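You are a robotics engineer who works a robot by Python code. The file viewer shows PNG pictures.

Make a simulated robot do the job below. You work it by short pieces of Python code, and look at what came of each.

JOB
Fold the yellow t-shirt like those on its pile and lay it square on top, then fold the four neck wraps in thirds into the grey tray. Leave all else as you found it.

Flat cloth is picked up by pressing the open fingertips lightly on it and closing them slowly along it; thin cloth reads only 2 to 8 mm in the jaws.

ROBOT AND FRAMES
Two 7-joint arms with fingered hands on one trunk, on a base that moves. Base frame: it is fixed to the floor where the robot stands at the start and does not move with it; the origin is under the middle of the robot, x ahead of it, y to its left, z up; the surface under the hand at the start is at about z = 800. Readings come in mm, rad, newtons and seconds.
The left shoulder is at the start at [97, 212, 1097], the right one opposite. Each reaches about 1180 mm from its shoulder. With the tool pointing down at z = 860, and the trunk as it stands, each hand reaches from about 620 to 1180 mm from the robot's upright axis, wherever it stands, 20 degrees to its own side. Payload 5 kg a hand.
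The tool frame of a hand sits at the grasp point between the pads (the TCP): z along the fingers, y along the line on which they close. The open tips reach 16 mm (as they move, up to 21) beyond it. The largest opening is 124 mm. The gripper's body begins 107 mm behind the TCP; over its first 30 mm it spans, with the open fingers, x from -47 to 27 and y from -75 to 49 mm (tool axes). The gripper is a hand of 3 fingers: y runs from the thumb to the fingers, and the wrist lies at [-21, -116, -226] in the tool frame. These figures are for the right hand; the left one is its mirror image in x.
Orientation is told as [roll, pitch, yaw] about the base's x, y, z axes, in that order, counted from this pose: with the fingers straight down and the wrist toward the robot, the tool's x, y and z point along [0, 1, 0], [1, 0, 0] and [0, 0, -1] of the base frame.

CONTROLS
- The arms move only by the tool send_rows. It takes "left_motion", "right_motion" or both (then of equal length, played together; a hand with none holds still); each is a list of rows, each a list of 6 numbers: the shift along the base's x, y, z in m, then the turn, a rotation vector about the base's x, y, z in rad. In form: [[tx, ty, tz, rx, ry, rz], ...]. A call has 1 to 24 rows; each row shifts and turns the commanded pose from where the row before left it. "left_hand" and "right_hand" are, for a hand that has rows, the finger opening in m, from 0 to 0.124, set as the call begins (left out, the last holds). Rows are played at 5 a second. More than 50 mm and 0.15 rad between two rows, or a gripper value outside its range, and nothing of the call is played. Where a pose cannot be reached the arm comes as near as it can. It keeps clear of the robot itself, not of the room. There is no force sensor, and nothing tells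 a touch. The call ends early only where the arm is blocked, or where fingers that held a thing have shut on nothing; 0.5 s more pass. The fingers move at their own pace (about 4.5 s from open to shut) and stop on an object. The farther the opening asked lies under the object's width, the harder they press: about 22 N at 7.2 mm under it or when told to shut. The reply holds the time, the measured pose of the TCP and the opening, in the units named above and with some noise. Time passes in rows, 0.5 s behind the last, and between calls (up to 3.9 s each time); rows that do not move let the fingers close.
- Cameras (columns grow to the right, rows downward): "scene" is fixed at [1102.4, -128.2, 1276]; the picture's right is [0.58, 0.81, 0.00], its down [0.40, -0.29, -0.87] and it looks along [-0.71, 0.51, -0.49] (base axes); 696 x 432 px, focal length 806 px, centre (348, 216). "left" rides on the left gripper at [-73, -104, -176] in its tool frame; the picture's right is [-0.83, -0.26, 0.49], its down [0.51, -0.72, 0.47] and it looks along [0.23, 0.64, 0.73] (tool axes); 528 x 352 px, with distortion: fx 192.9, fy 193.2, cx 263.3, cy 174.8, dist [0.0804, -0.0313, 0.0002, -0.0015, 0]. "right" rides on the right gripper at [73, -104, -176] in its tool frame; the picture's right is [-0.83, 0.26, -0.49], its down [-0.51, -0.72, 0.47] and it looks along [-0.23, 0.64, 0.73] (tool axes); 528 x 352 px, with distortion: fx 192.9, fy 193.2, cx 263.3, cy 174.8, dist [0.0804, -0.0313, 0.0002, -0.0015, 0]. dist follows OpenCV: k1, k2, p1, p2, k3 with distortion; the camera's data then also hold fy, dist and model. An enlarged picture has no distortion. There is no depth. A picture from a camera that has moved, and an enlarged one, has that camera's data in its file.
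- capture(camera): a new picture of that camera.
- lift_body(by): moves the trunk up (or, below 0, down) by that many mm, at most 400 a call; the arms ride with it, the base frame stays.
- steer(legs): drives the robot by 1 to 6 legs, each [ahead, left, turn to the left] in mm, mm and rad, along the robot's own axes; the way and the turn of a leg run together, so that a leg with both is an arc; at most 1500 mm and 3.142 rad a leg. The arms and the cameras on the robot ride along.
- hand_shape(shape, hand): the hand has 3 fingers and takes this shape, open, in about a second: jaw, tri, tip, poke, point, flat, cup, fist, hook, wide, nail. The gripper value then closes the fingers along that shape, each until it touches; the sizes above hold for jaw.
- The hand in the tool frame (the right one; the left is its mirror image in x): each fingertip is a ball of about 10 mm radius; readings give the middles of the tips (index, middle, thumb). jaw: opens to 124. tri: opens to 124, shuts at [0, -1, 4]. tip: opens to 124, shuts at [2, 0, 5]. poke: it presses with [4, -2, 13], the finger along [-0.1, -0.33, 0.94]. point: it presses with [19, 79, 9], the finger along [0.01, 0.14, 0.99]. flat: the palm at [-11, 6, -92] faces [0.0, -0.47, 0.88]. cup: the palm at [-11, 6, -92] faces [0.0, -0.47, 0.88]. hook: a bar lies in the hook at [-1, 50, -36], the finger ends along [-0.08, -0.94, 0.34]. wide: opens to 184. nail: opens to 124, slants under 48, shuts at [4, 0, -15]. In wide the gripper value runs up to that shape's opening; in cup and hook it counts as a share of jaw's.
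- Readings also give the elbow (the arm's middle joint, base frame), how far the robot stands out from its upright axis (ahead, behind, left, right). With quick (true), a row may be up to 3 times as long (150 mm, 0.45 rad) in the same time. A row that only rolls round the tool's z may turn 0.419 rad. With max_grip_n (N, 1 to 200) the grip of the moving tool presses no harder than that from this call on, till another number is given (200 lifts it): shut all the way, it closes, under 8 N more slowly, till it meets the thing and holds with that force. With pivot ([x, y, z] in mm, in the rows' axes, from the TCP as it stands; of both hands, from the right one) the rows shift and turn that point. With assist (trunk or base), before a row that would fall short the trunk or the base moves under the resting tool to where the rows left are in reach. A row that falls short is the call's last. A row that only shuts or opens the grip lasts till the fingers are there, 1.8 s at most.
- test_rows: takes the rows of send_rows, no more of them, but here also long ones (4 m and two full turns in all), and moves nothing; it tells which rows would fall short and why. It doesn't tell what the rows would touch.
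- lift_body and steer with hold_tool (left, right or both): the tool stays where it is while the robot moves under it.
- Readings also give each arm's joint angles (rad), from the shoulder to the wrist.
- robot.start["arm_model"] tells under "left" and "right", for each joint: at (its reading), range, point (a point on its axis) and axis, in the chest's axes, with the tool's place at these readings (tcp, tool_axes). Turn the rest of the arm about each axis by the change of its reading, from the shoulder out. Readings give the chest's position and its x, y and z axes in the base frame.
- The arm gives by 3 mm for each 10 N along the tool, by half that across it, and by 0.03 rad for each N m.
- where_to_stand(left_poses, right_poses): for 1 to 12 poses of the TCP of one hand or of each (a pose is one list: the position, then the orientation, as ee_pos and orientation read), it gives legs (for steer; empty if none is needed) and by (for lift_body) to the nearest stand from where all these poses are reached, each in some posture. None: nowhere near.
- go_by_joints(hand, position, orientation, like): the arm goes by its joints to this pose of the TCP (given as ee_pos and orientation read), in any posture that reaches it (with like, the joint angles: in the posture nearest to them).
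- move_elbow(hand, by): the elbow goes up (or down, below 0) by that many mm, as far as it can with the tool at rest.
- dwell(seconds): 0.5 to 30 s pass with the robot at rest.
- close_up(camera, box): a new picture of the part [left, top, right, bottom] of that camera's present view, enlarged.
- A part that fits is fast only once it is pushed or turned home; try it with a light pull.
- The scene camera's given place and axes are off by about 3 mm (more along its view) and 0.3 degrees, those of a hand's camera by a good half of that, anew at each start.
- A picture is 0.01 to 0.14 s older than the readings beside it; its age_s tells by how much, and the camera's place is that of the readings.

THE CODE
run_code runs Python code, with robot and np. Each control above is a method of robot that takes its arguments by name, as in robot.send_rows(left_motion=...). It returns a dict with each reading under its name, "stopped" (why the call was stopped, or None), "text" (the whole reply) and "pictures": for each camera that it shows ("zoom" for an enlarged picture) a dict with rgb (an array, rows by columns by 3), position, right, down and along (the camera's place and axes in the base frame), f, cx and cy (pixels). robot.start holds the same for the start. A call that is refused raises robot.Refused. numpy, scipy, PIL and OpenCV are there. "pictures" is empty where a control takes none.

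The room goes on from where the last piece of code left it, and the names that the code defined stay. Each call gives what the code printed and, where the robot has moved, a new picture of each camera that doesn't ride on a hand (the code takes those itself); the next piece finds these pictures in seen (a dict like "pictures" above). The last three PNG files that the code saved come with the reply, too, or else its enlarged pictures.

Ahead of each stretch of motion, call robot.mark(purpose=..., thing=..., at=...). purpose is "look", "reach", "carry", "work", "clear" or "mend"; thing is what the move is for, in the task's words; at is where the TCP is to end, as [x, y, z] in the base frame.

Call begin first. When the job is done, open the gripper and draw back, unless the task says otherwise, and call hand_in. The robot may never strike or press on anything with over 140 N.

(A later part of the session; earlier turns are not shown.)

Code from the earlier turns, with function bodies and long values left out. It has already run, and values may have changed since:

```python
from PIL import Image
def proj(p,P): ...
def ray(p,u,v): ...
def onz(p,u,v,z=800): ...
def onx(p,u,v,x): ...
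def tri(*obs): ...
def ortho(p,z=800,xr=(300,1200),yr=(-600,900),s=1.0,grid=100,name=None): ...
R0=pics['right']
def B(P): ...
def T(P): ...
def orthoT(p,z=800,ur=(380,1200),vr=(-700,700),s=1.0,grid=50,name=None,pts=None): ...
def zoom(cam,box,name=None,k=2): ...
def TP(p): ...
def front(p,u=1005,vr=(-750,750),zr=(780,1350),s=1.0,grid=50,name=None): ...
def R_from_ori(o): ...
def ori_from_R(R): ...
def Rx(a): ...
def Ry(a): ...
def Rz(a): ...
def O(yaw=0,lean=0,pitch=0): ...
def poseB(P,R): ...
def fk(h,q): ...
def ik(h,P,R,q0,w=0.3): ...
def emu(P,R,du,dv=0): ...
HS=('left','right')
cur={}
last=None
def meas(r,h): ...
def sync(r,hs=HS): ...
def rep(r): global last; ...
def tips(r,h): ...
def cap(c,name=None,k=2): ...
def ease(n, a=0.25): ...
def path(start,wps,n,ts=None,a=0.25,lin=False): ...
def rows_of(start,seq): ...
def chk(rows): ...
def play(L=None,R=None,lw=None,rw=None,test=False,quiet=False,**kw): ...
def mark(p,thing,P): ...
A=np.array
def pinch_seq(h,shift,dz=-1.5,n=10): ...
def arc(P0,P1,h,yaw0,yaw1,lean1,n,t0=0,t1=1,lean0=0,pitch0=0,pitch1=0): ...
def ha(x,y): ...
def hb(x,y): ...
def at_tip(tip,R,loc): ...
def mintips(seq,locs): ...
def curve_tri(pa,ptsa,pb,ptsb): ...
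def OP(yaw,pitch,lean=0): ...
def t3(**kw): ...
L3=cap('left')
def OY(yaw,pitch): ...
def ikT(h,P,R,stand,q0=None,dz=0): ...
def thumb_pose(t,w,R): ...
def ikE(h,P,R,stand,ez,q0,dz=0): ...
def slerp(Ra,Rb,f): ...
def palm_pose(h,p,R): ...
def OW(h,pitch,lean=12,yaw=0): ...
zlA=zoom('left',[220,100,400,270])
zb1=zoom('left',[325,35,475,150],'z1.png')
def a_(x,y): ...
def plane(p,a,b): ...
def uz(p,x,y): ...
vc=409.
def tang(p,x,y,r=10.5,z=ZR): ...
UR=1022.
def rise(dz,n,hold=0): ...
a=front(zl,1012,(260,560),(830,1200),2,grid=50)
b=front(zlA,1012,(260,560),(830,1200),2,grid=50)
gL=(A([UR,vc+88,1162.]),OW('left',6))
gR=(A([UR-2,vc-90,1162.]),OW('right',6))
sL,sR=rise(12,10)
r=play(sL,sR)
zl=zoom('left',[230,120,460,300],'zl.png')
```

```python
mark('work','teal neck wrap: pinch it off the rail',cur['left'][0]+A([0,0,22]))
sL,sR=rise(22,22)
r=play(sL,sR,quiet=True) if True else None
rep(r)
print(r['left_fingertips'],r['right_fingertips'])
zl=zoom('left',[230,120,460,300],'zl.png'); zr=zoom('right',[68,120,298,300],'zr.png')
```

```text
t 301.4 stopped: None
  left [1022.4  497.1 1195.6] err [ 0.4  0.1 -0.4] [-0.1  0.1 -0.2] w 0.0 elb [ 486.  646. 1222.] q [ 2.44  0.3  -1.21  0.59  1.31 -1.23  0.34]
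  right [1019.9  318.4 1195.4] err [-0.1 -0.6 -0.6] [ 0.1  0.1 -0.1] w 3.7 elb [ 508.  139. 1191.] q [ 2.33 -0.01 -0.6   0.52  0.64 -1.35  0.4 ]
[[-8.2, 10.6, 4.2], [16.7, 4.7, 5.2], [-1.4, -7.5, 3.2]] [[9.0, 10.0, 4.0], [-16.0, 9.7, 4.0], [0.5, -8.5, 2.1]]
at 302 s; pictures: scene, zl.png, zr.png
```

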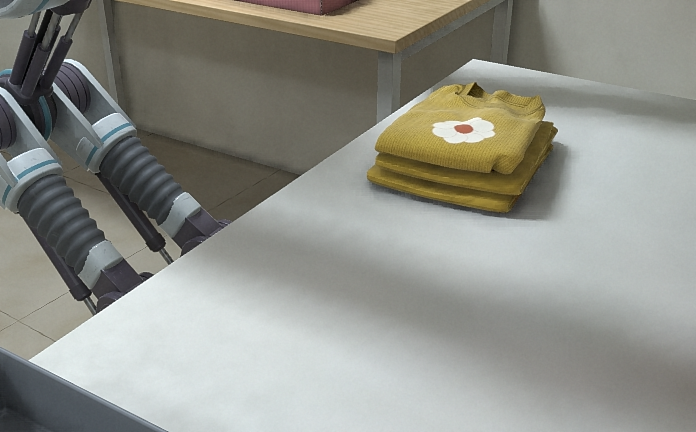

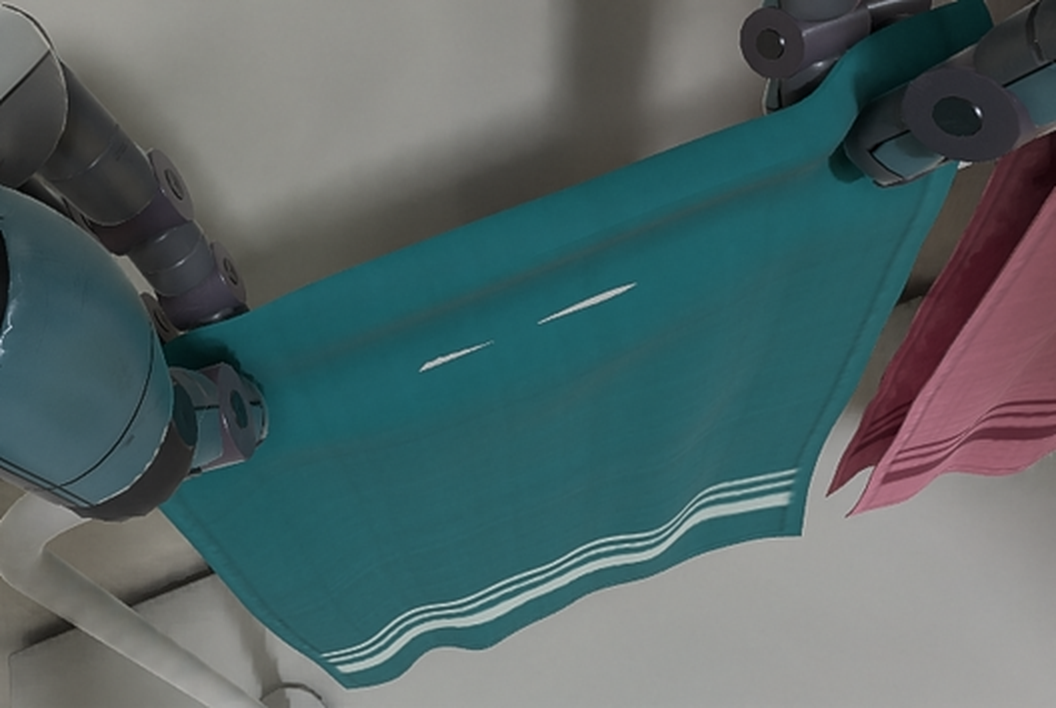

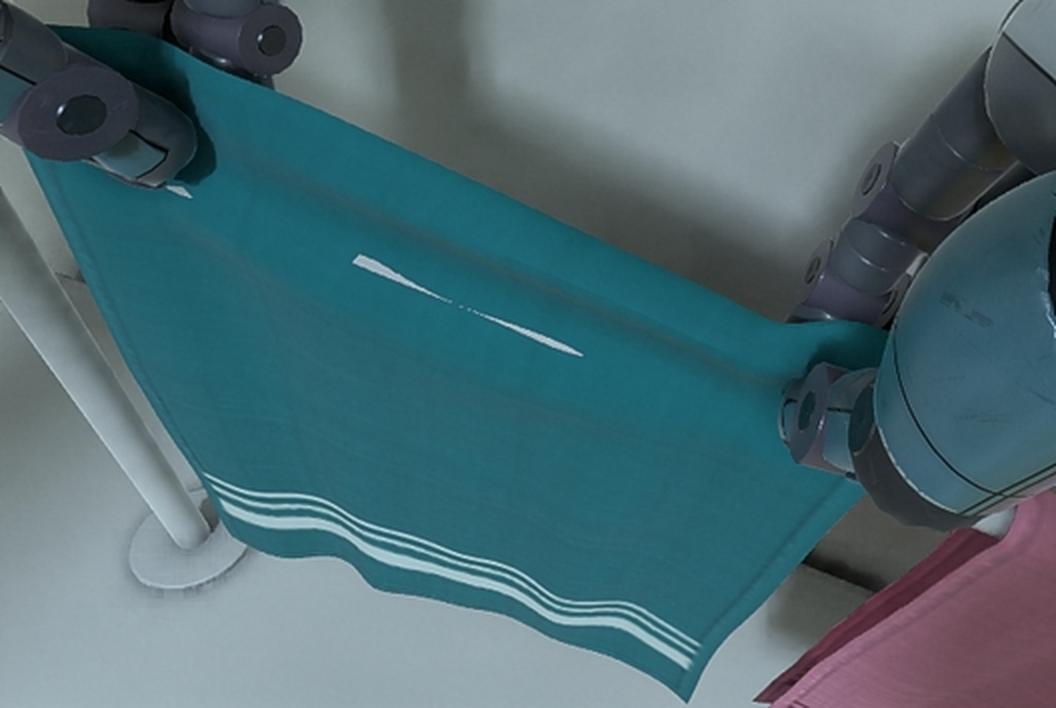

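```python
def fing_pose(h,u,v,z,pitch,w=0):
    R=OW(h,pitch);P=A([u,v,z],float)-R[:,1]*(9+w/2)-R[:,2]*4;P[1]=v;return (P,R)
def both(wps,n,vL,vR,ts=None,a=0.25,fing=False):
    out=[]
    for h,v in (('left',vL),('right',vR)):
        w=[fing_pose(h,u,v,z,p) if fing else (A([u,v,z],float),OW(h,p)) for u,z,p in wps]
        out.append(path(cur[h],w,n,ts=ts,a=a))
    return out
vL,vR=vc+88,vc-90
sL,sR=both([(1004,1192,19),(981,1166,41),(985,1133,60)],11,vL,vR,ts=[1,2.1,3.2],fing=True)
t=play(sL,sR,test=True)
if 'every row is in reach' in t['text']:
    mark('work','teal neck wrap: draw it over the rail to its third',sL[-1][0])
    r=play(sL,sR);print(r['left_fingertips'],r['right_fingertips'])
    pl=cap('left','l.png'); pr=cap('right','r.png')
```

```text
{'left': (np.float64(14.1), np.float64(0.124)), 'right': (np.float64(14.1), np.float64(0.124))}
every row is in reach
left fingertips at the last pose, as now bent (base frame): [[716.0, 833.0, 1135.0], [709.0, 856.0, 1127.0], [705.0, 837.0, 1119.0]]
right fingertips at the last pose, as now bent (base frame): [[777.0, 687.0, 1135.0], [791.0, 666.0, 1132.0], [772.0, 675.0, 1118.0]]
t 304.8 stopped: None
  left [ 976.5  496.7 1126.7] err [-0.6 -0.3 -0.5] [0.2 0.2 0.1] w 0.0 elb [ 403.  836. 1014.] q [ 1.93  0.74 -1.09  1.59  0.   -0.61  1.34]
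  right [ 976.7  319.3 1127.4] err [-0.4  0.3  0.2] [-0.1  0.2  0. ] w 3.7 elb [458.   1. 894.] q [ 1.68  0.28 -0.67  1.55 -0.1  -0.78  0.88]
[[-7.5, 10.7, 4.1], [16.1, 4.0, 5.5], [-1.4, -7.5, 3.2]] [[9.0, 10.0, 4.0], [-15.8, 8.7, 4.3], [0.5, -8.5, 2.1]]
at 305 s; pictures: scene, l.png, r.png
```

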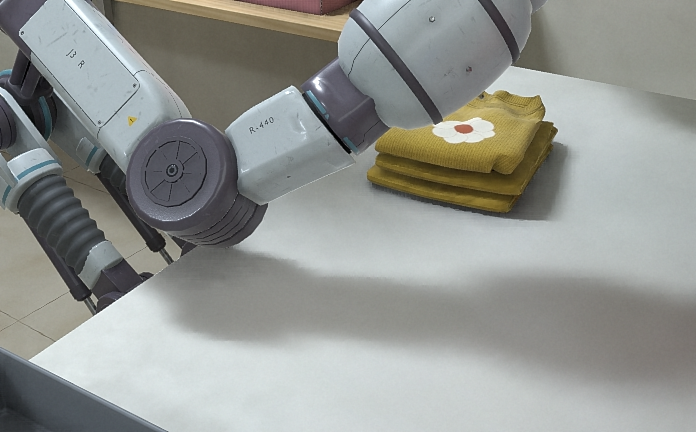

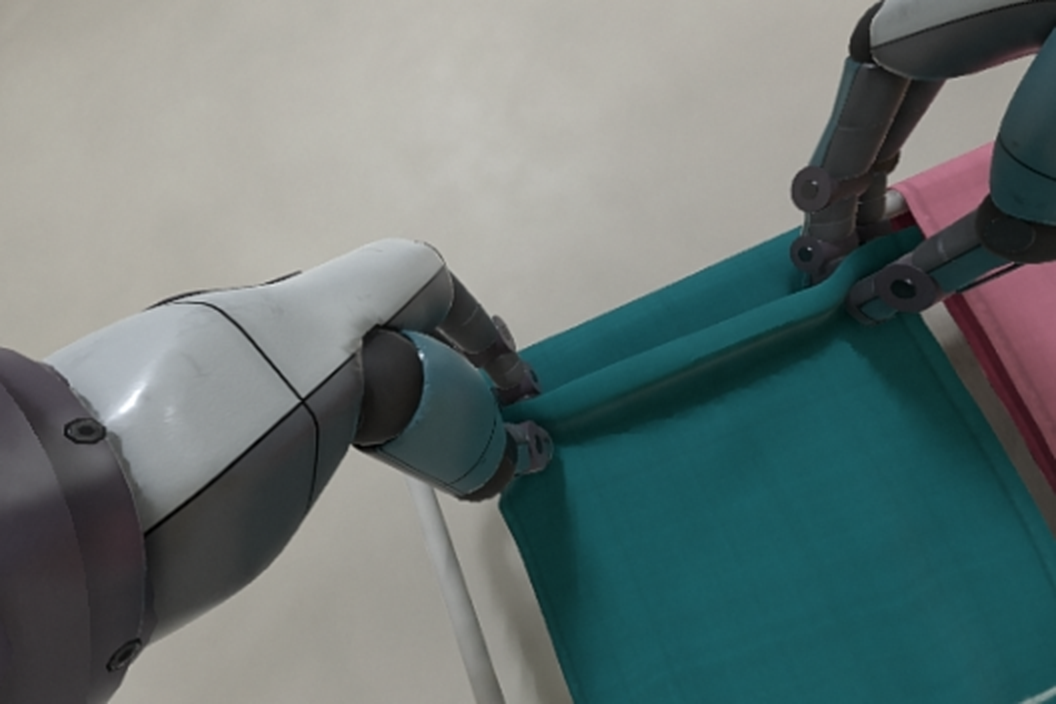

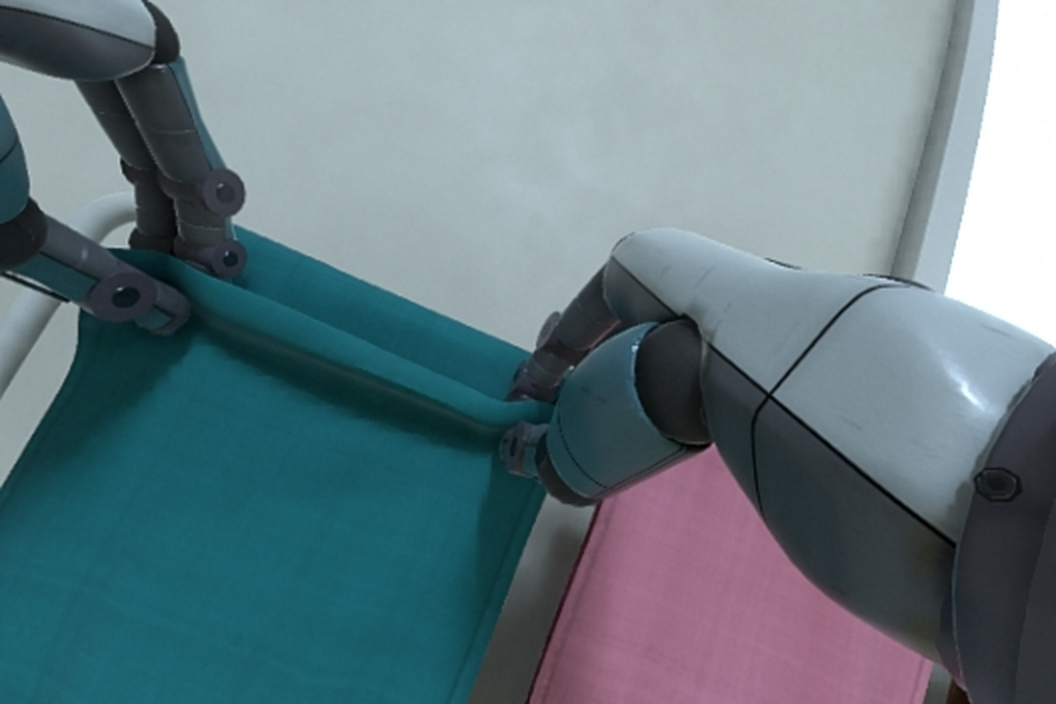

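```python
sL,sR=both([(968,1122,60),(955,1160,42),(985,1203,18),(1021,1200,6)],15,vL,vR,ts=[0.28,0.55,0.82,1])
t=play(sL,sR,test=True)
if 'every row is in reach' in t['text']:
    mark('reach','teal neck wrap: its third line on the rail',sL[-1][0])
    r=play(sL,sR,lw=40,rw=40)
    zl=zoom('left',[230,120,460,320],'zl.png'); zr=zoom('right',[68,120,298,320],'zr.png')
```

```text
{'left': (np.float64(19.2), np.float64(0.126)), 'right': (np.float64(19.2), np.float64(0.126))}
every row is in reach
left fingertips at the last pose, as now bent (base frame): [[759.0, 853.0, 1199.0], [744.0, 872.0, 1192.0], [739.0, 852.0, 1196.0]]
right fingertips at the last pose, as now bent (base frame): [[821.0, 705.0, 1199.0], [830.0, 683.0, 1194.0], [807.0, 690.0, 1197.0]]
t 309.0 stopped: None
  left [1020.6  496.8 1200.5] err [-0.4 -0.2  0.5] [-0.2  0.1  0.1] w 38.4 elb [ 485.  648. 1228.] q [ 2.45  0.3  -1.25  0.6   1.34 -1.22  0.35]
  right [1020.3  319.4 1199.3] err [-0.7  0.4 -0.7] [0.2 0.1 0.2] w 39.3 elb [ 505.  142. 1197.] q [ 2.34 -0.01 -0.61  0.5   0.66 -1.34  0.39]
at 309 s; pictures: scene, zl.png, zr.png
```

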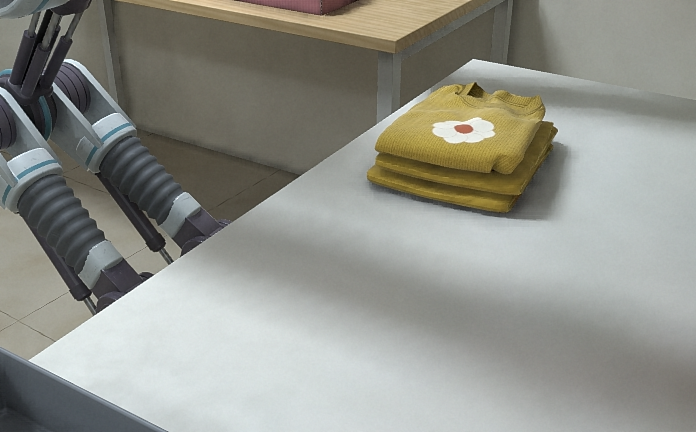

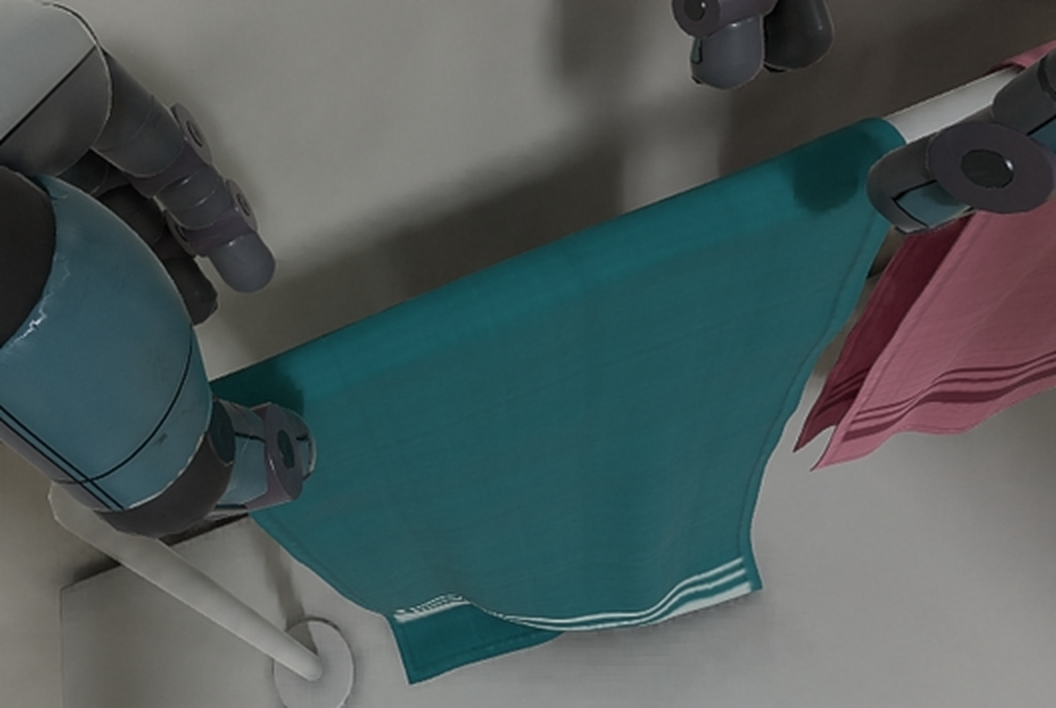

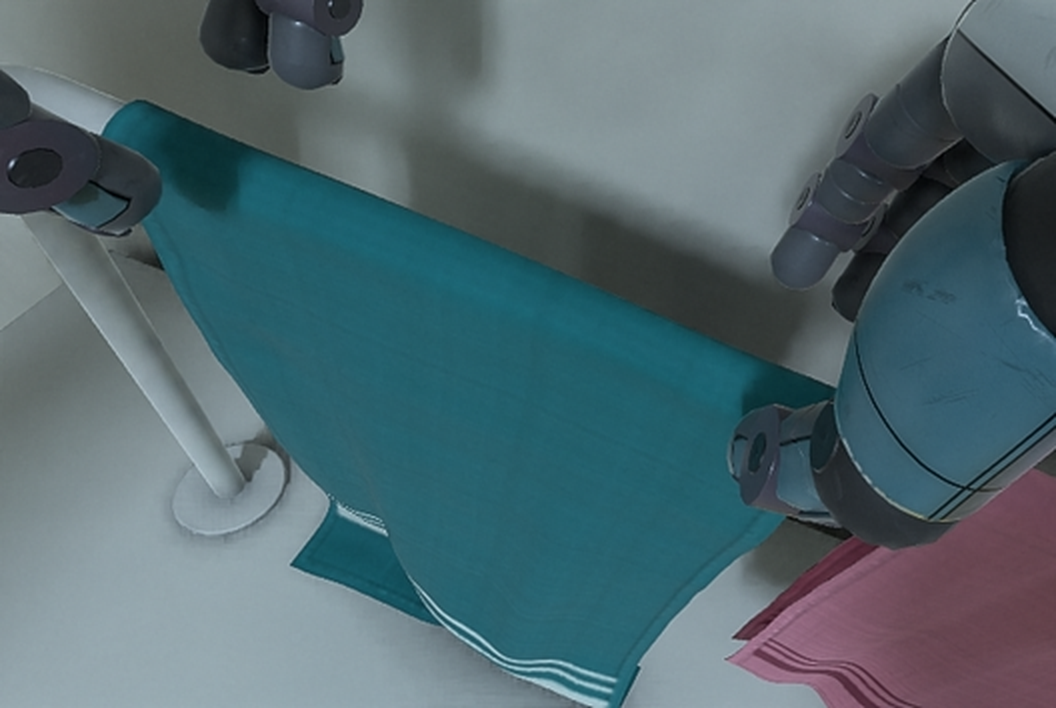

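```python
print('corner',np.round(T(onz(zl,410/2,684/2,801))),np.round(T(onz(zr,291/2,565/2,801))),t3(zl=(410,684),zr=(291,565)))
print('left bend',np.round(T(onz(zl,392/2,620/2,803))),np.round(T(onz(zr,332/2,503/2,803))))
print('right bottom',np.round(T(onz(zl,761/2,588/2,805))))
print('stripe1 right',t3(zl=(742,557),zr=(616,676)),'wide',t3(zl=(751,586),zr=(610,703)))
print('back corner right',np.round(T(onz(zr,640/2,667/2,801))))
print([tang(zl,*pt) for pt in [(212,381),(866,117)]],[tang(zr,*pt) for pt in [(835,388),(140,100)]])
z3=zoom('left',[290,270,420,330],'z3.png'); z4=zoom('right',[120,255,250,330],'z2b.png')
```

```text
corner [994. 524. 801.] [989. 529. 801.] (array([987., 522., 825.]), [2.3, 2.3])
left bend [1032.  522.  803.] [1029.  531.  803.]
right bottom [977. 295. 805.]
stripe1 right (array([983., 313., 871.]), [0.7, 0.7]) wide (array([975., 307., 834.]), [0.3, 0.3])
back corner right [1004.  294.  801.]
[(np.float64(1023.3), np.float64(516.6)), (np.float64(1021.8), np.float64(286.1))] [(np.float64(1021.6), np.float64(300.2)), (np.float64(1020.9), np.float64(544.8))]
at 309 s; pictures: z3.png, z2b.png
```

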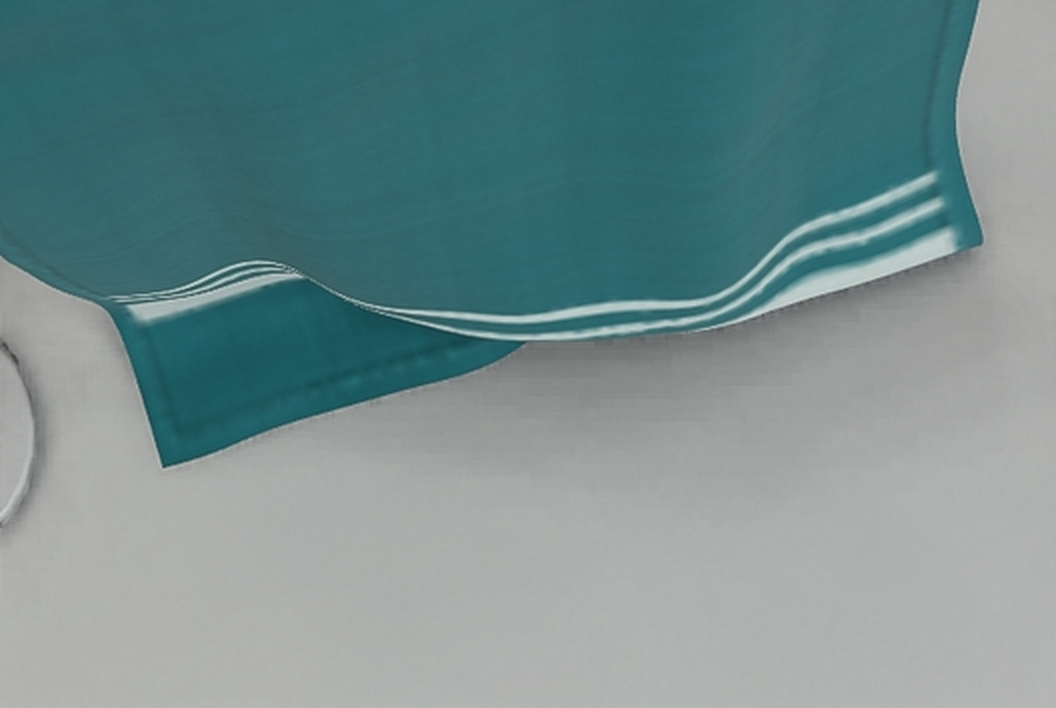

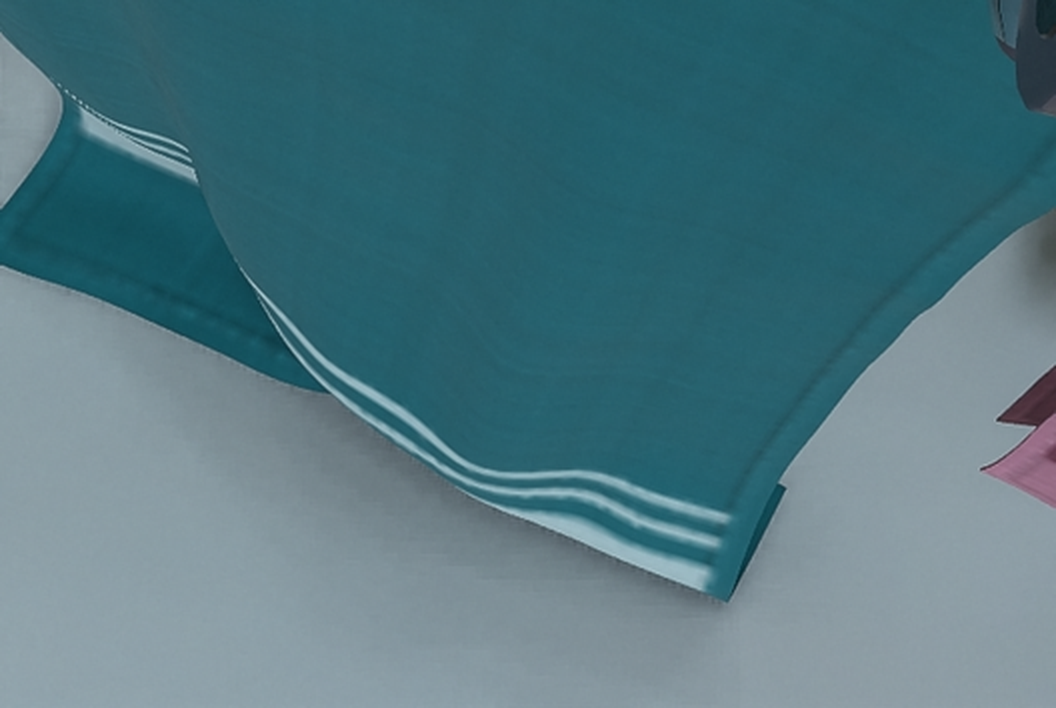

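```python
def rail_pinch(name,vL,vR,uL=1023,uR=1021,zL=1164,zR=1162,pitch=4):
    gL=(A([uL,vL,zL],float),OW('left',pitch));gR=(A([uR,vR,zR],float),OW('right',pitch))
    mark('reach',name,gL[0])
    sL=path(cur['left'],[gL],4);sR=path(cur['right'],[gR],4)
    r=play(sL,sR,quiet=True)
    if r['stopped']: return r
    r=play([gL]*6,[gR]*6,lw=0,rw=0,max_grip_n=9,quiet=True)
    print('closed',r['left_fingertips'],r['right_fingertips'],np.round(meas(r,'left')[0]-gL[0],1),np.round(meas(r,'right')[0]-gR[0],1))
    if r['stopped']: return r
    mark('work',name+': pinch it off the rail',gL[0]+A([0,0,32]))
    dz=np.cumsum([2.5,2.5,2,2,1.5,1.5]+[1.05]*16+[1.6,1.6])
    r=play([(gL[0]+A([0,0,d]),gL[1]) for d in dz],[(gR[0]+A([0,0,d]),gR[1]) for d in dz])
    print(r['left_fingertips'],r['right_fingertips'])
    return r
vL,vR=501,323
r=rail_pinch('teal neck wrap',vL,vR)
zl=zoom('left',[230,120,460,320],'zl.png'); zr=zoom('right',[68,120,298,320],'zr.png')
```

```text
closed [[-8.7, 13.8, 5.2], [14.5, 10.5, 5.5], [0.3, -17.3, 3.9]] [[8.2, 15.0, 6.4], [-16.7, 12.1, 4.9], [-1.1, -17.1, 4.3]] [ 1.5  0.  -2. ] [ 1.6  0.  -1.9]
t 320.5 stopped: None
  left [1022.9  500.9 1195.4] err [-0.1 -0.1 -0.6] [ 0.  -0.  -0.1] w 0.0 elb [ 488.  630. 1234.] q [ 2.46  0.26 -1.26  0.5   1.37 -1.24  0.3 ]
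  right [1021.1  323.1 1193.4] err [ 0.1  0.1 -0.6] [0.  0.2 0.1] w 0.0 elb [ 500.  156. 1220.] q [ 2.39 -0.04 -0.68  0.38  0.74 -1.31  0.37]
[[-8.1, 8.4, 4.1], [16.0, 4.6, 4.7], [0.3, -10.8, 2.6]] [[8.9, 8.1, 5.0], [-15.0, 7.3, 4.9], [0.0, -10.5, 2.7]]
at 321 s; pictures: scene, zl.png, zr.png
```

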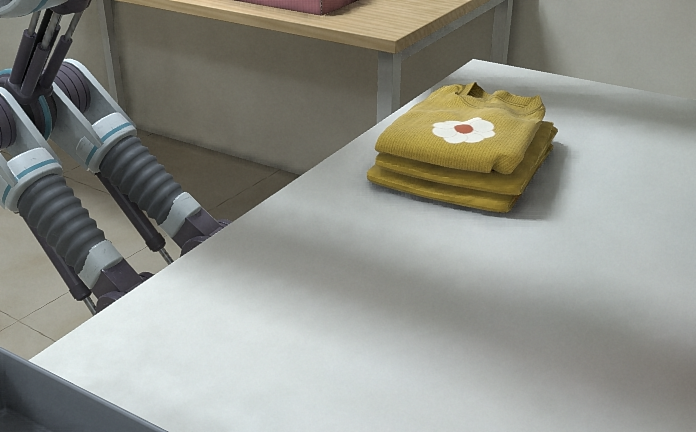

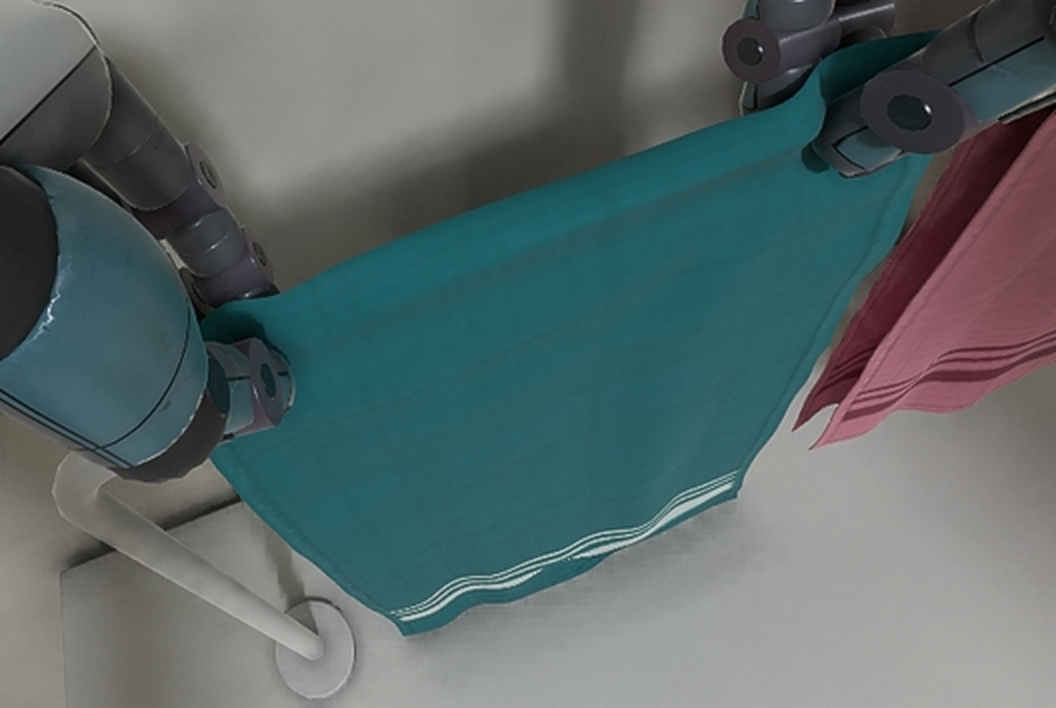

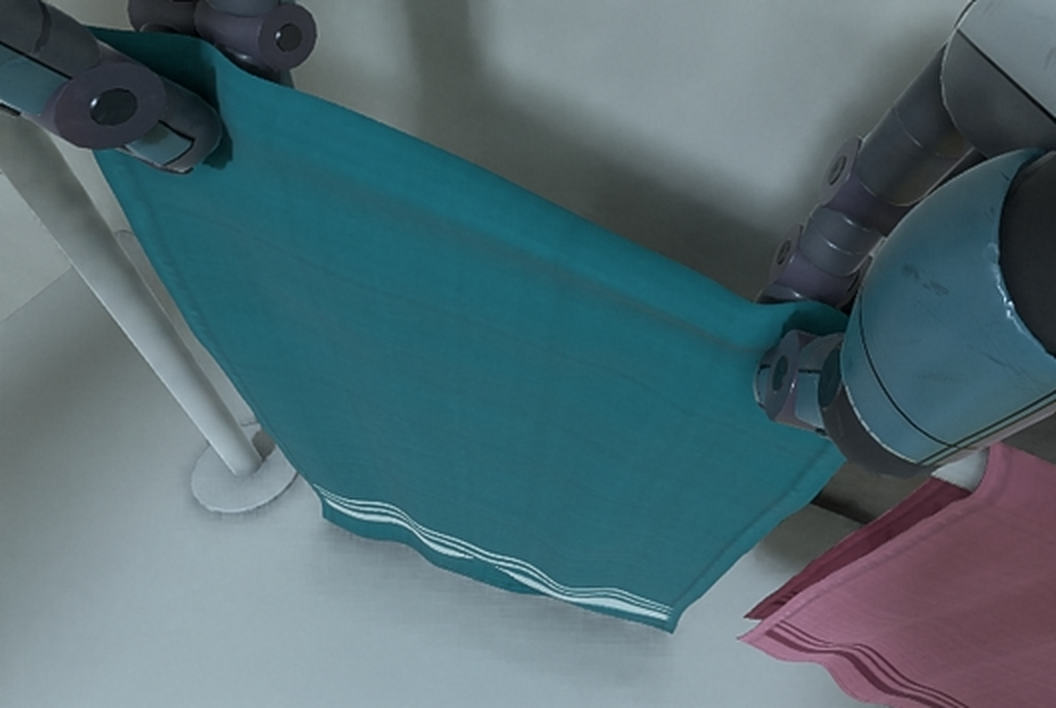

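```python
ps=cap('scene')
print('far-left',np.round(T(onz(R0,427/2,377/2,869))),t3(R0=(427,377),L3=(2*(260+17/7),2*(890/7))))
print('near-left',np.round(T(onz(L3,260+570/7,568/7,869))))
print('near-right',np.round(T(onz(zb1,887/2,472/2,869))),t3(zb1=(887,472),L3=(2*(260+735/7),2*(215/7))))
print('far-right',np.round(T(onz(zb1,422/2,628/2,869))),t3(zb1=(422,628),L3=(2*(260+243/7),2*(580/7))))
print('left wall in scene',[np.round(T(onz(ps,x/2,y/2,869))) for x,y in [(0,695),(335,864)]])
print('floor corner far-left',np.round(T(onz(R0,425/2,408/2,805))),'far-right',np.round(T(onz(zb1,455/2,683/2,805))),'near-right',np.round(T(onz(zb1,905/2,548/2,805))))
print('near-left bottom outer',np.round(T(onz(L3,260+672/7,732/7,799))))
orthoT(R0,869,(380,860),(-640,-180),2,grid=50,name='o.png');
```

```text
far-left [ 749. -258.  869.] (array([ 748., -260.,  866.]), [2.9, 2.9])
near-left [ 453. -252.  869.]
near-right [ 455. -544.  869.] (array([ 457., -531.,  874.]), [1.7, 1.7])
far-right [ 746. -542.  869.] (array([ 748., -556.,  864.]), [1.9, 1.9])
left wall in scene [array([ 466., -261.,  869.]), array([ 643., -262.,  869.])]
floor corner far-left [ 745. -276.  805.] far-right [ 742. -551.  805.] near-right [ 457. -550.  805.]
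near-left bottom outer [ 457. -264.  799.]
at 321 s; pictures: o.png
```

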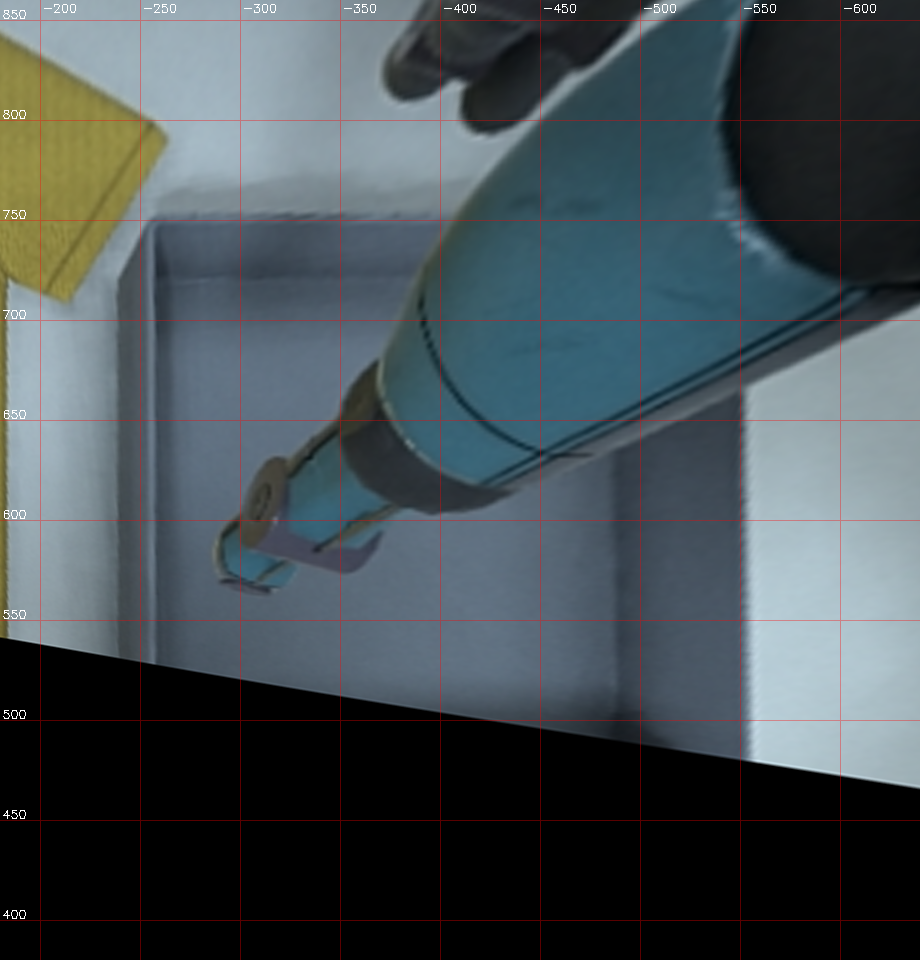

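```python
def both3(wps,n,half,ts=None,a=0.25,lean=12,zoff=(1,-1)):
    out=[]
    for h,s,zo in (('left',1,zoff[0]),('right',-1,zoff[1])):
        out.append(path(cur[h],[(A([u,v+s*half,z+zo],float),OW(h,p,lean)) for u,v,z,p in wps],n,ts=ts,a=a))
    return out
half=89.
sL,sR=both3([(1003,412,1252,10),(925,412,1322,17),(830,385,1335,16),(745,300,1330,12)],18,half)
t=play(sL,sR,test=True)
if 'every row is in reach' in t['text']:
    mark('carry','teal neck wrap to the grey tray',[745,-316,1330])
    r=play(sL,sR);print(r['left_fingertips'],r['right_fingertips'])
    pl=cap('left','l.png'); pr=cap('right','r.png')
```

```text
{'left': (np.float64(28.4), np.float64(0.041)), 'right': (np.float64(28.4), np.float64(0.041))}
every row is in reach
left fingertips at the last pose, as now bent (base frame): [[546.0, 645.0, 1330.0], [533.0, 665.0, 1323.0], [525.0, 645.0, 1325.0]]
right fingertips at the last pose, as now bent (base frame): [[607.0, 498.0, 1327.0], [616.0, 476.0, 1322.0], [595.0, 483.0, 1324.0]]
t 324.9 stopped: None
  left [ 745.4  389.2 1330.2] err [ 0.4  0.2 -0.8] [ 0.2  0.  -0.2] w 0.0 elb [ 404.  785. 1283.] q [ 2.63  0.61 -1.26  1.58  1.33 -1.49  1.03]
  right [ 745.3  211.7 1328.4] err [ 0.3  0.7 -0.6] [ 0.2  0.2 -0. ] w 0.0 elb [ 460. -101. 1169.] q [ 2.3   0.52 -0.72  1.6   1.03 -1.81  0.85]
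[[-7.3, 8.1, 3.9], [14.4, 2.5, 5.4], [-1.0, -11.2, 3.7]] [[8.9, 8.1, 5.0], [-15.0, 7.3, 4.9], [0.0, -10.5, 2.7]]
at 326 s; pictures: scene, l.png, r.png
```

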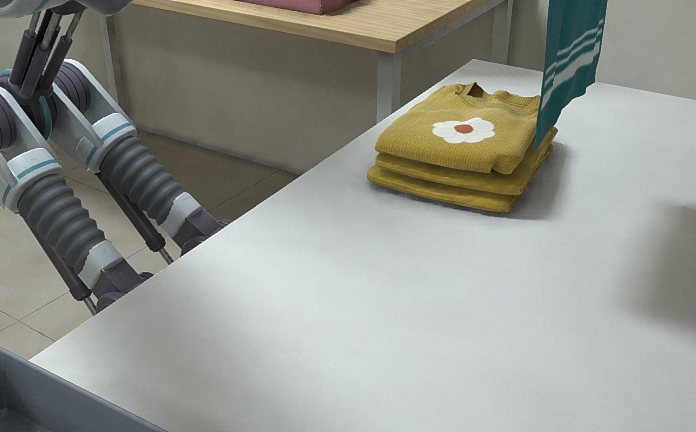

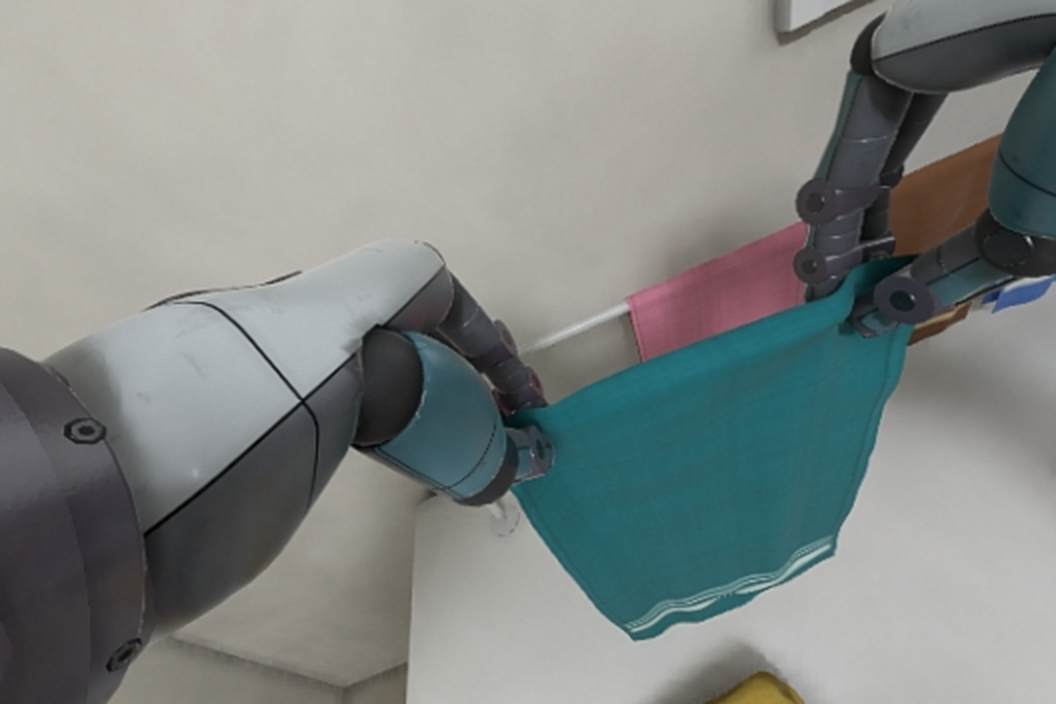

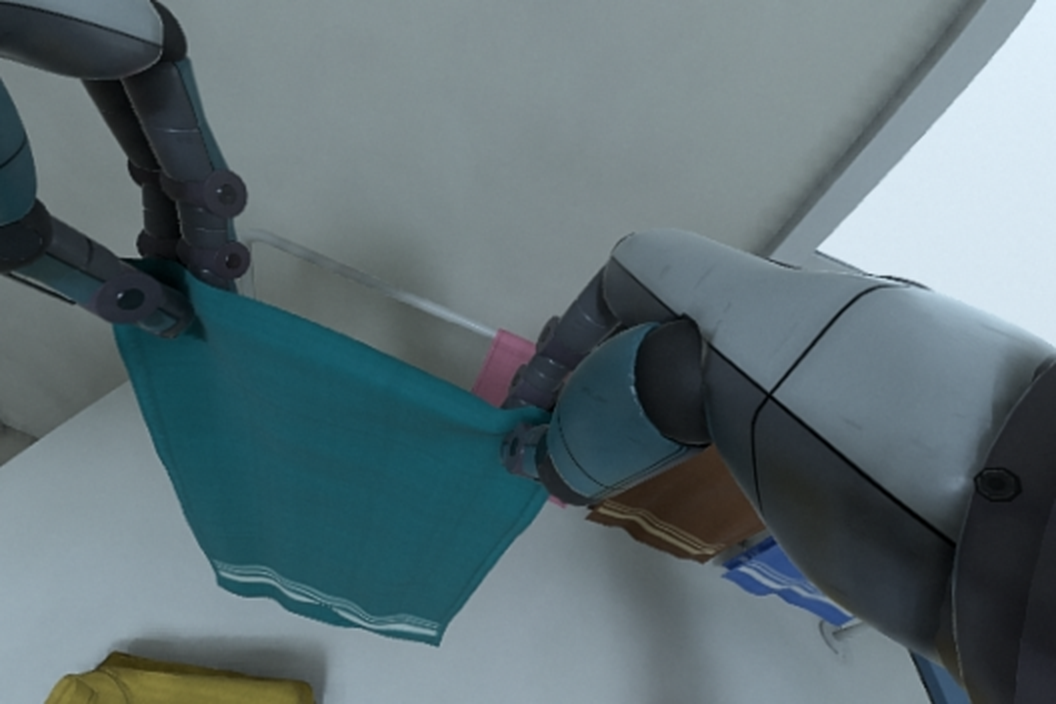

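```python
ps=seen['scene']
print('hem right',t3(ps=(1070,300),pl=(834,556),pr=(440,646)),'hem left',t3(ps=(1190,164),pl=(635,641),pr=(218,586)))
def chest_after(dz):
    return dz
for st,dz in [((-62,-380,0),0),((-130,-380,0),0),((-62,-380,0),120)]:
    print(st,dz)
    for u,z,p in [(715,1215,10),(600,1090,12),(520,1005,15),(610,980,-10),(680,890,-35),(760,910,-35)]:
        o=[]
        for h,s in (('left',1),('right',-1)):
            q,e,m,el=ikT(h,(u,-405+s*89,z),OW(h,p),st,A([2.3,0.6,-1.2,1.6,1.3,-1.5,1.0]),dz=dz);o.append((np.round(q,2).tolist(),round(e,1),round(m.min(),2),np.round(el).tolist()))
        print(' ',(u,z,p),o[0],'|',o[1][1:])
```

```text
hem right (array([746., 168., 939.]), [1.6, 5.0, 3.5]) hem left (array([736., 411., 932.]), [1.9, 7.4, 6.6])
(-62, -380, 0) 0
  (715, 1215, 10) ([2.4, 0.68, -1.16, 1.83, 1.21, -1.54, 1.15], np.float64(0.0), np.float64(0.47), [413.0, 111.0, 1195.0]) | (np.float64(0.0), np.float64(0.48), [392.0, -902.0, 1182.0])
  (600, 1090, 12) ([2.3, 0.85, -1.23, 2.28, 1.09, -1.52, 1.44], np.float64(0.0), np.float64(0.24), [372.0, 170.0, 1147.0]) | (np.float64(0.0), np.float64(0.22), [335.0, -965.0, 1128.0])
  (520, 1005, 15) ([2.28, 0.9, -1.38, 2.51, 0.93, -1.52, 1.64], np.float64(12.5), np.float64(0.0), [355.0, 188.0, 1134.0]) | (np.float64(20.4), np.float64(0.0), [293.0, -993.0, 1145.0])
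  (610, 980, -10) ([2.23, 0.82, -1.35, 2.11, 1.31, -1.47, 1.37], np.float64(0.0), np.float64(0.41), [385.0, 159.0, 1120.0]) | (np.float64(0.0), np.float64(0.39), [351.0, -952.0, 1109.0])
  (680, 890, -35) ([2.18, 0.66, -1.49, 1.64, 1.62, -1.49, 1.1], np.float64(0.0), np.float64(0.52), [434.0, 98.0, 1098.0]) | (np.float64(0.0), np.float64(0.51), [412.0, -889.0, 1095.0])
  (760, 910, -35) ([2.21, 0.54, -1.48, 1.36, 1.65, -1.52, 0.94], np.float64(0.0), np.float64(0.49), [463.0, 48.0, 1110.0]) | (np.float64(0.0), np.float64(0.48), [446.0, -839.0, 1108.0])
(-130, -380, 0) 0
  (715, 1215, 10) ([2.37, 0.61, -1.14, 1.65, 1.16, -1.49, 1.03], np.float64(0.0), np.float64(0.52), [367.0, 81.0, 1186.0]) | (np.float64(0.0), np.float64(0.52), [349.0, -872.0, 1175.0])
  (600, 1090, 12) ([2.25, 0.8, -1.22, 2.12, 1.04, -1.47, 1.33], np.float64(0.0), np.float64(0.4), [322.0, 153.0, 1132.0]) | (np.float64(0.0), np.float64(0.38), [290.0, -946.0, 1118.0])
  (520, 1005, 15) ([2.15, 0.88, -1.29, 2.4, 0.85, -1.48, 1.52], np.float64(0.0), np.float64(0.12), [295.0, 182.0, 1095.0]) | (np.float64(0.0), np.float64(0.1), [248.0, -980.0, 1079.0])
  (610, 980, -10) ([2.21, 0.76, -1.35, 1.93, 1.3, -1.44, 1.25], np.float64(0.0), np.float64(0.57), [337.0, 137.0, 1114.0]) | (np.float64(0.0), np.float64(0.57), [309.0, -928.0, 1105.0])
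  (680, 890, -35) ([2.18, 0.56, -1.48, 1.41, 1.63, -1.5, 0.97], np.float64(0.0), np.float64(0.51), [390.0, 57.0, 1098.0]) | (np.float64(0.0), np.float64(0.5), [373.0, -848.0, 1097.0])
  (760, 910, -35) ([2.21, 0.41, -1.47, 1.07, 1.64, -1.54, 0.78], np.float64(0.0), np.float64(0.47), [419.0, -9.0, 1109.0]) | (np.float64(0.0), np.float64(0.46), [408.0, -783.0, 1109.0])
(-62, -380, 0) 120
  (715, 1215, 10) ([2.24, 0.75, -1.21, 1.97, 1.06, -1.44, 1.24], np.float64(0.0), np.float64(0.54), [406.0, 135.0, 1251.0]) | (np.float64(0.0), np.float64(0.52), [378.0, -927.0, 1238.0])
  (600, 1090, 12) ([2.1, 0.88, -1.31, 2.36, 0.83, -1.45, 1.5], np.float64(0.0), np.float64(0.16), [364.0, 180.0, 1196.0]) | (np.float64(0.0), np.float64(0.14), [319.0, -977.0, 1184.0])
  (520, 1005, 15) ([2.05, 0.91, -1.52, 2.51, 0.6, -1.45, 1.68], np.float64(21.6), np.float64(0.0), [353.0, 189.0, 1175.0]) | (np.float64(30.2), np.float64(0.0), [296.0, -994.0, 1220.0])
  (610, 980, -10) ([2.03, 0.83, -1.4, 2.14, 1.1, -1.38, 1.4], np.float64(0.0), np.float64(0.37), [378.0, 164.0, 1170.0]) | (np.float64(0.0), np.float64(0.35), [340.0, -958.0, 1164.0])
  (680, 890, -35) ([2.01, 0.65, -1.49, 1.63, 1.48, -1.39, 1.09], np.float64(0.0), np.float64(0.62), [430.0, 95.0, 1148.0]) | (np.float64(0.0), np.float64(0.62), [408.0, -886.0, 1148.0])
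  (760, 910, -35) ([2.05, 0.54, -1.47, 1.36, 1.53, -1.42, 0.93], np.float64(0.0), np.float64(0.59), [459.0, 48.0, 1159.0]) | (np.float64(0.0), np.float64(0.59), [443.0, -838.0, 1160.0])
at 326 s; pictures: none, as the robot has not moved
```

```python
mark('carry','teal neck wrap to the grey tray',[745,-311,1330])
r=robot.steer(legs=[[0,-700,0]]); sync(r); rep(r); rb=r['robot x, y, heading']; print(np.round(T([rb[0],rb[1],0])),np.degrees(rb[2])-23,r['stands out'])
print(r['left_fingertips'],r['right_fingertips'])
pl=cap('left','l.png'); pr=cap('right','r.png')
```

```text
t 332.8 stopped: None
  left [ 744.6 -320.4 1330.5] err [0. 0. 0.] [0. 0. 0.] w 0.0 elb [ 406.   79. 1283.] q [ 2.63  0.61 -1.26  1.58  1.33 -1.49  1.03]
  right [ 742.7 -498.6 1328.4] err [0. 0. 0.] [0. 0. 0.] w 0.0 elb [ 455. -808. 1169.] q [ 2.3   0.52 -0.72  1.6   1.03 -1.81  0.85]
[ -63. -377.    0.] -0.1962797537932346 [850.0, 300.0, 550.0, 530.0]
[[-7.3, 8.1, 3.9], [14.4, 2.5, 5.4], [-1.0, -11.2, 3.7]] [[8.9, 8.1, 5.0], [-15.0, 7.3, 4.9], [0.0, -10.5, 2.7]]
at 334 s; pictures: scene, l.png, r.png
```

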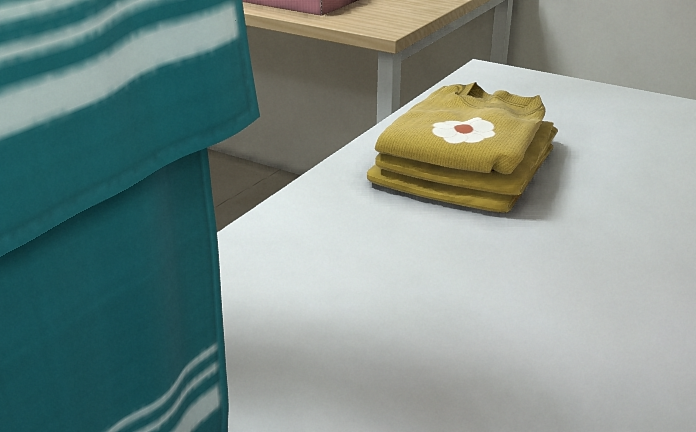

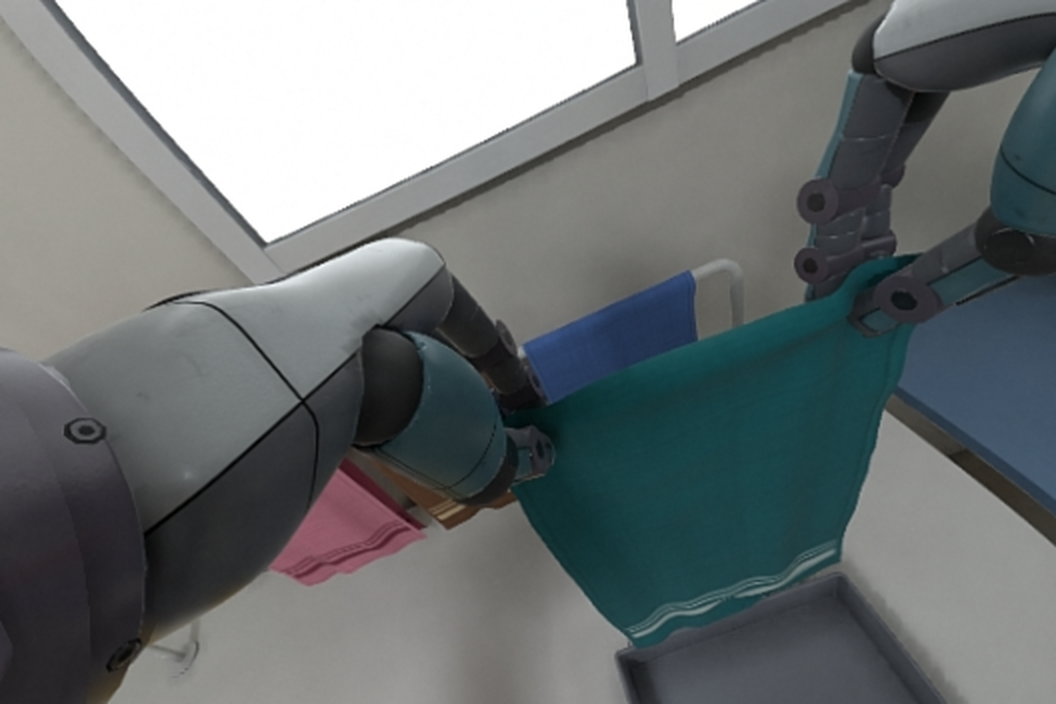

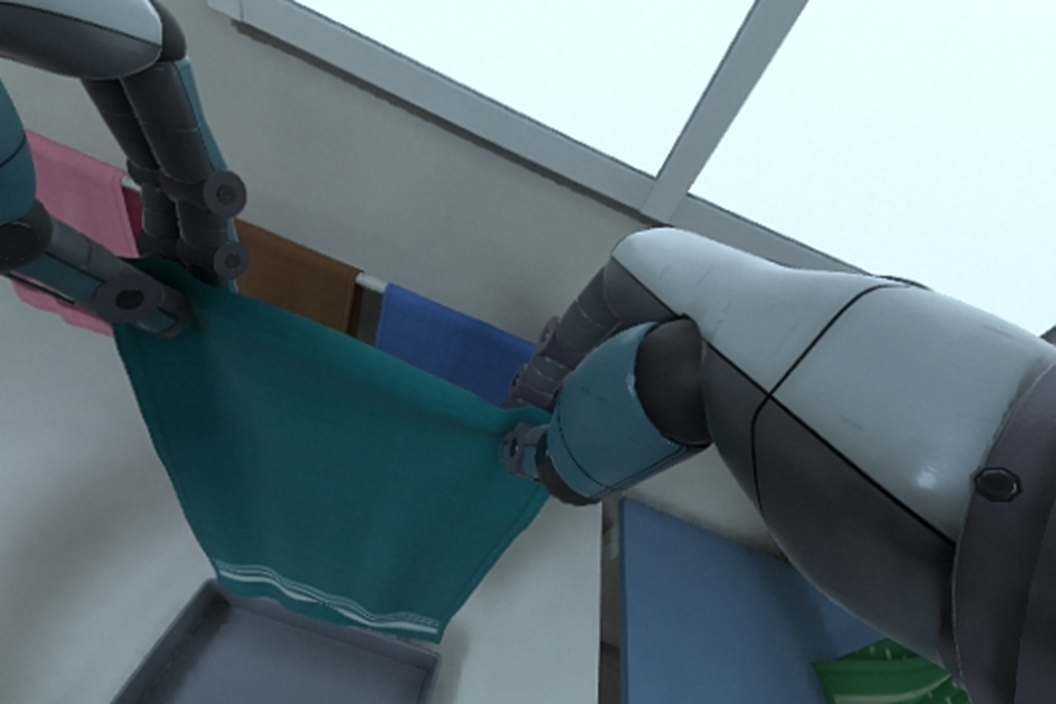

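```python
import inspect
print({h:(np.round(T(cur[h][0]),1) if True else None) for h in cur})
```

```text
{'left': array([ 560.2, -585.9, 1330.5]), 'right': array([ 488.8, -749.2, 1328.4])}
at 334 s; pictures: none, as the robot has not moved
```

```python
print(cur)
pl=cap('left','pl.png');pr=cap('right','pr.png');ps=cap('scene','ps.png')
print(last['left_fingertips'],last['right_fingertips'])
for h in HS: print(np.round(tips(last,h),1))
```

```text
{'left': (array([ 744.59830969, -320.40867217, 1330.5       ]), array([[ 0.05479907,  0.97795541,  0.2014951 ],
       [ 0.97825155, -0.01215243, -0.20706576],
       [-0.20005243,  0.2084599 , -0.95735234]])), 'right': (array([ 742.70809927, -498.63851564, 1328.4       ]), array([[-0.03345151,  0.97880373,  0.20205013],
       [ 0.97737826, -0.01020511,  0.21125243],
       [ 0.20883661,  0.20454612, -0.95632011]]))}
[[-7.3, 8.1, 3.9], [14.4, 2.5, 5.4], [-1.0, -11.2, 3.7]] [[8.9, 8.1, 5.0], [-15.0, 7.3, 4.9], [0.0, -10.5, 2.7]]
[[ 752.9 -328.5 1329.9]
 [ 748.9 -307.5 1323. ]
 [ 734.3 -322.  1324.8]]
[[ 751.3 -489.  1327.1]
 [ 751.3 -512.3 1322.1]
 [ 733.  -498.  1323.7]]
at 336 s; pictures: pl.png, pr.png, ps.png
```

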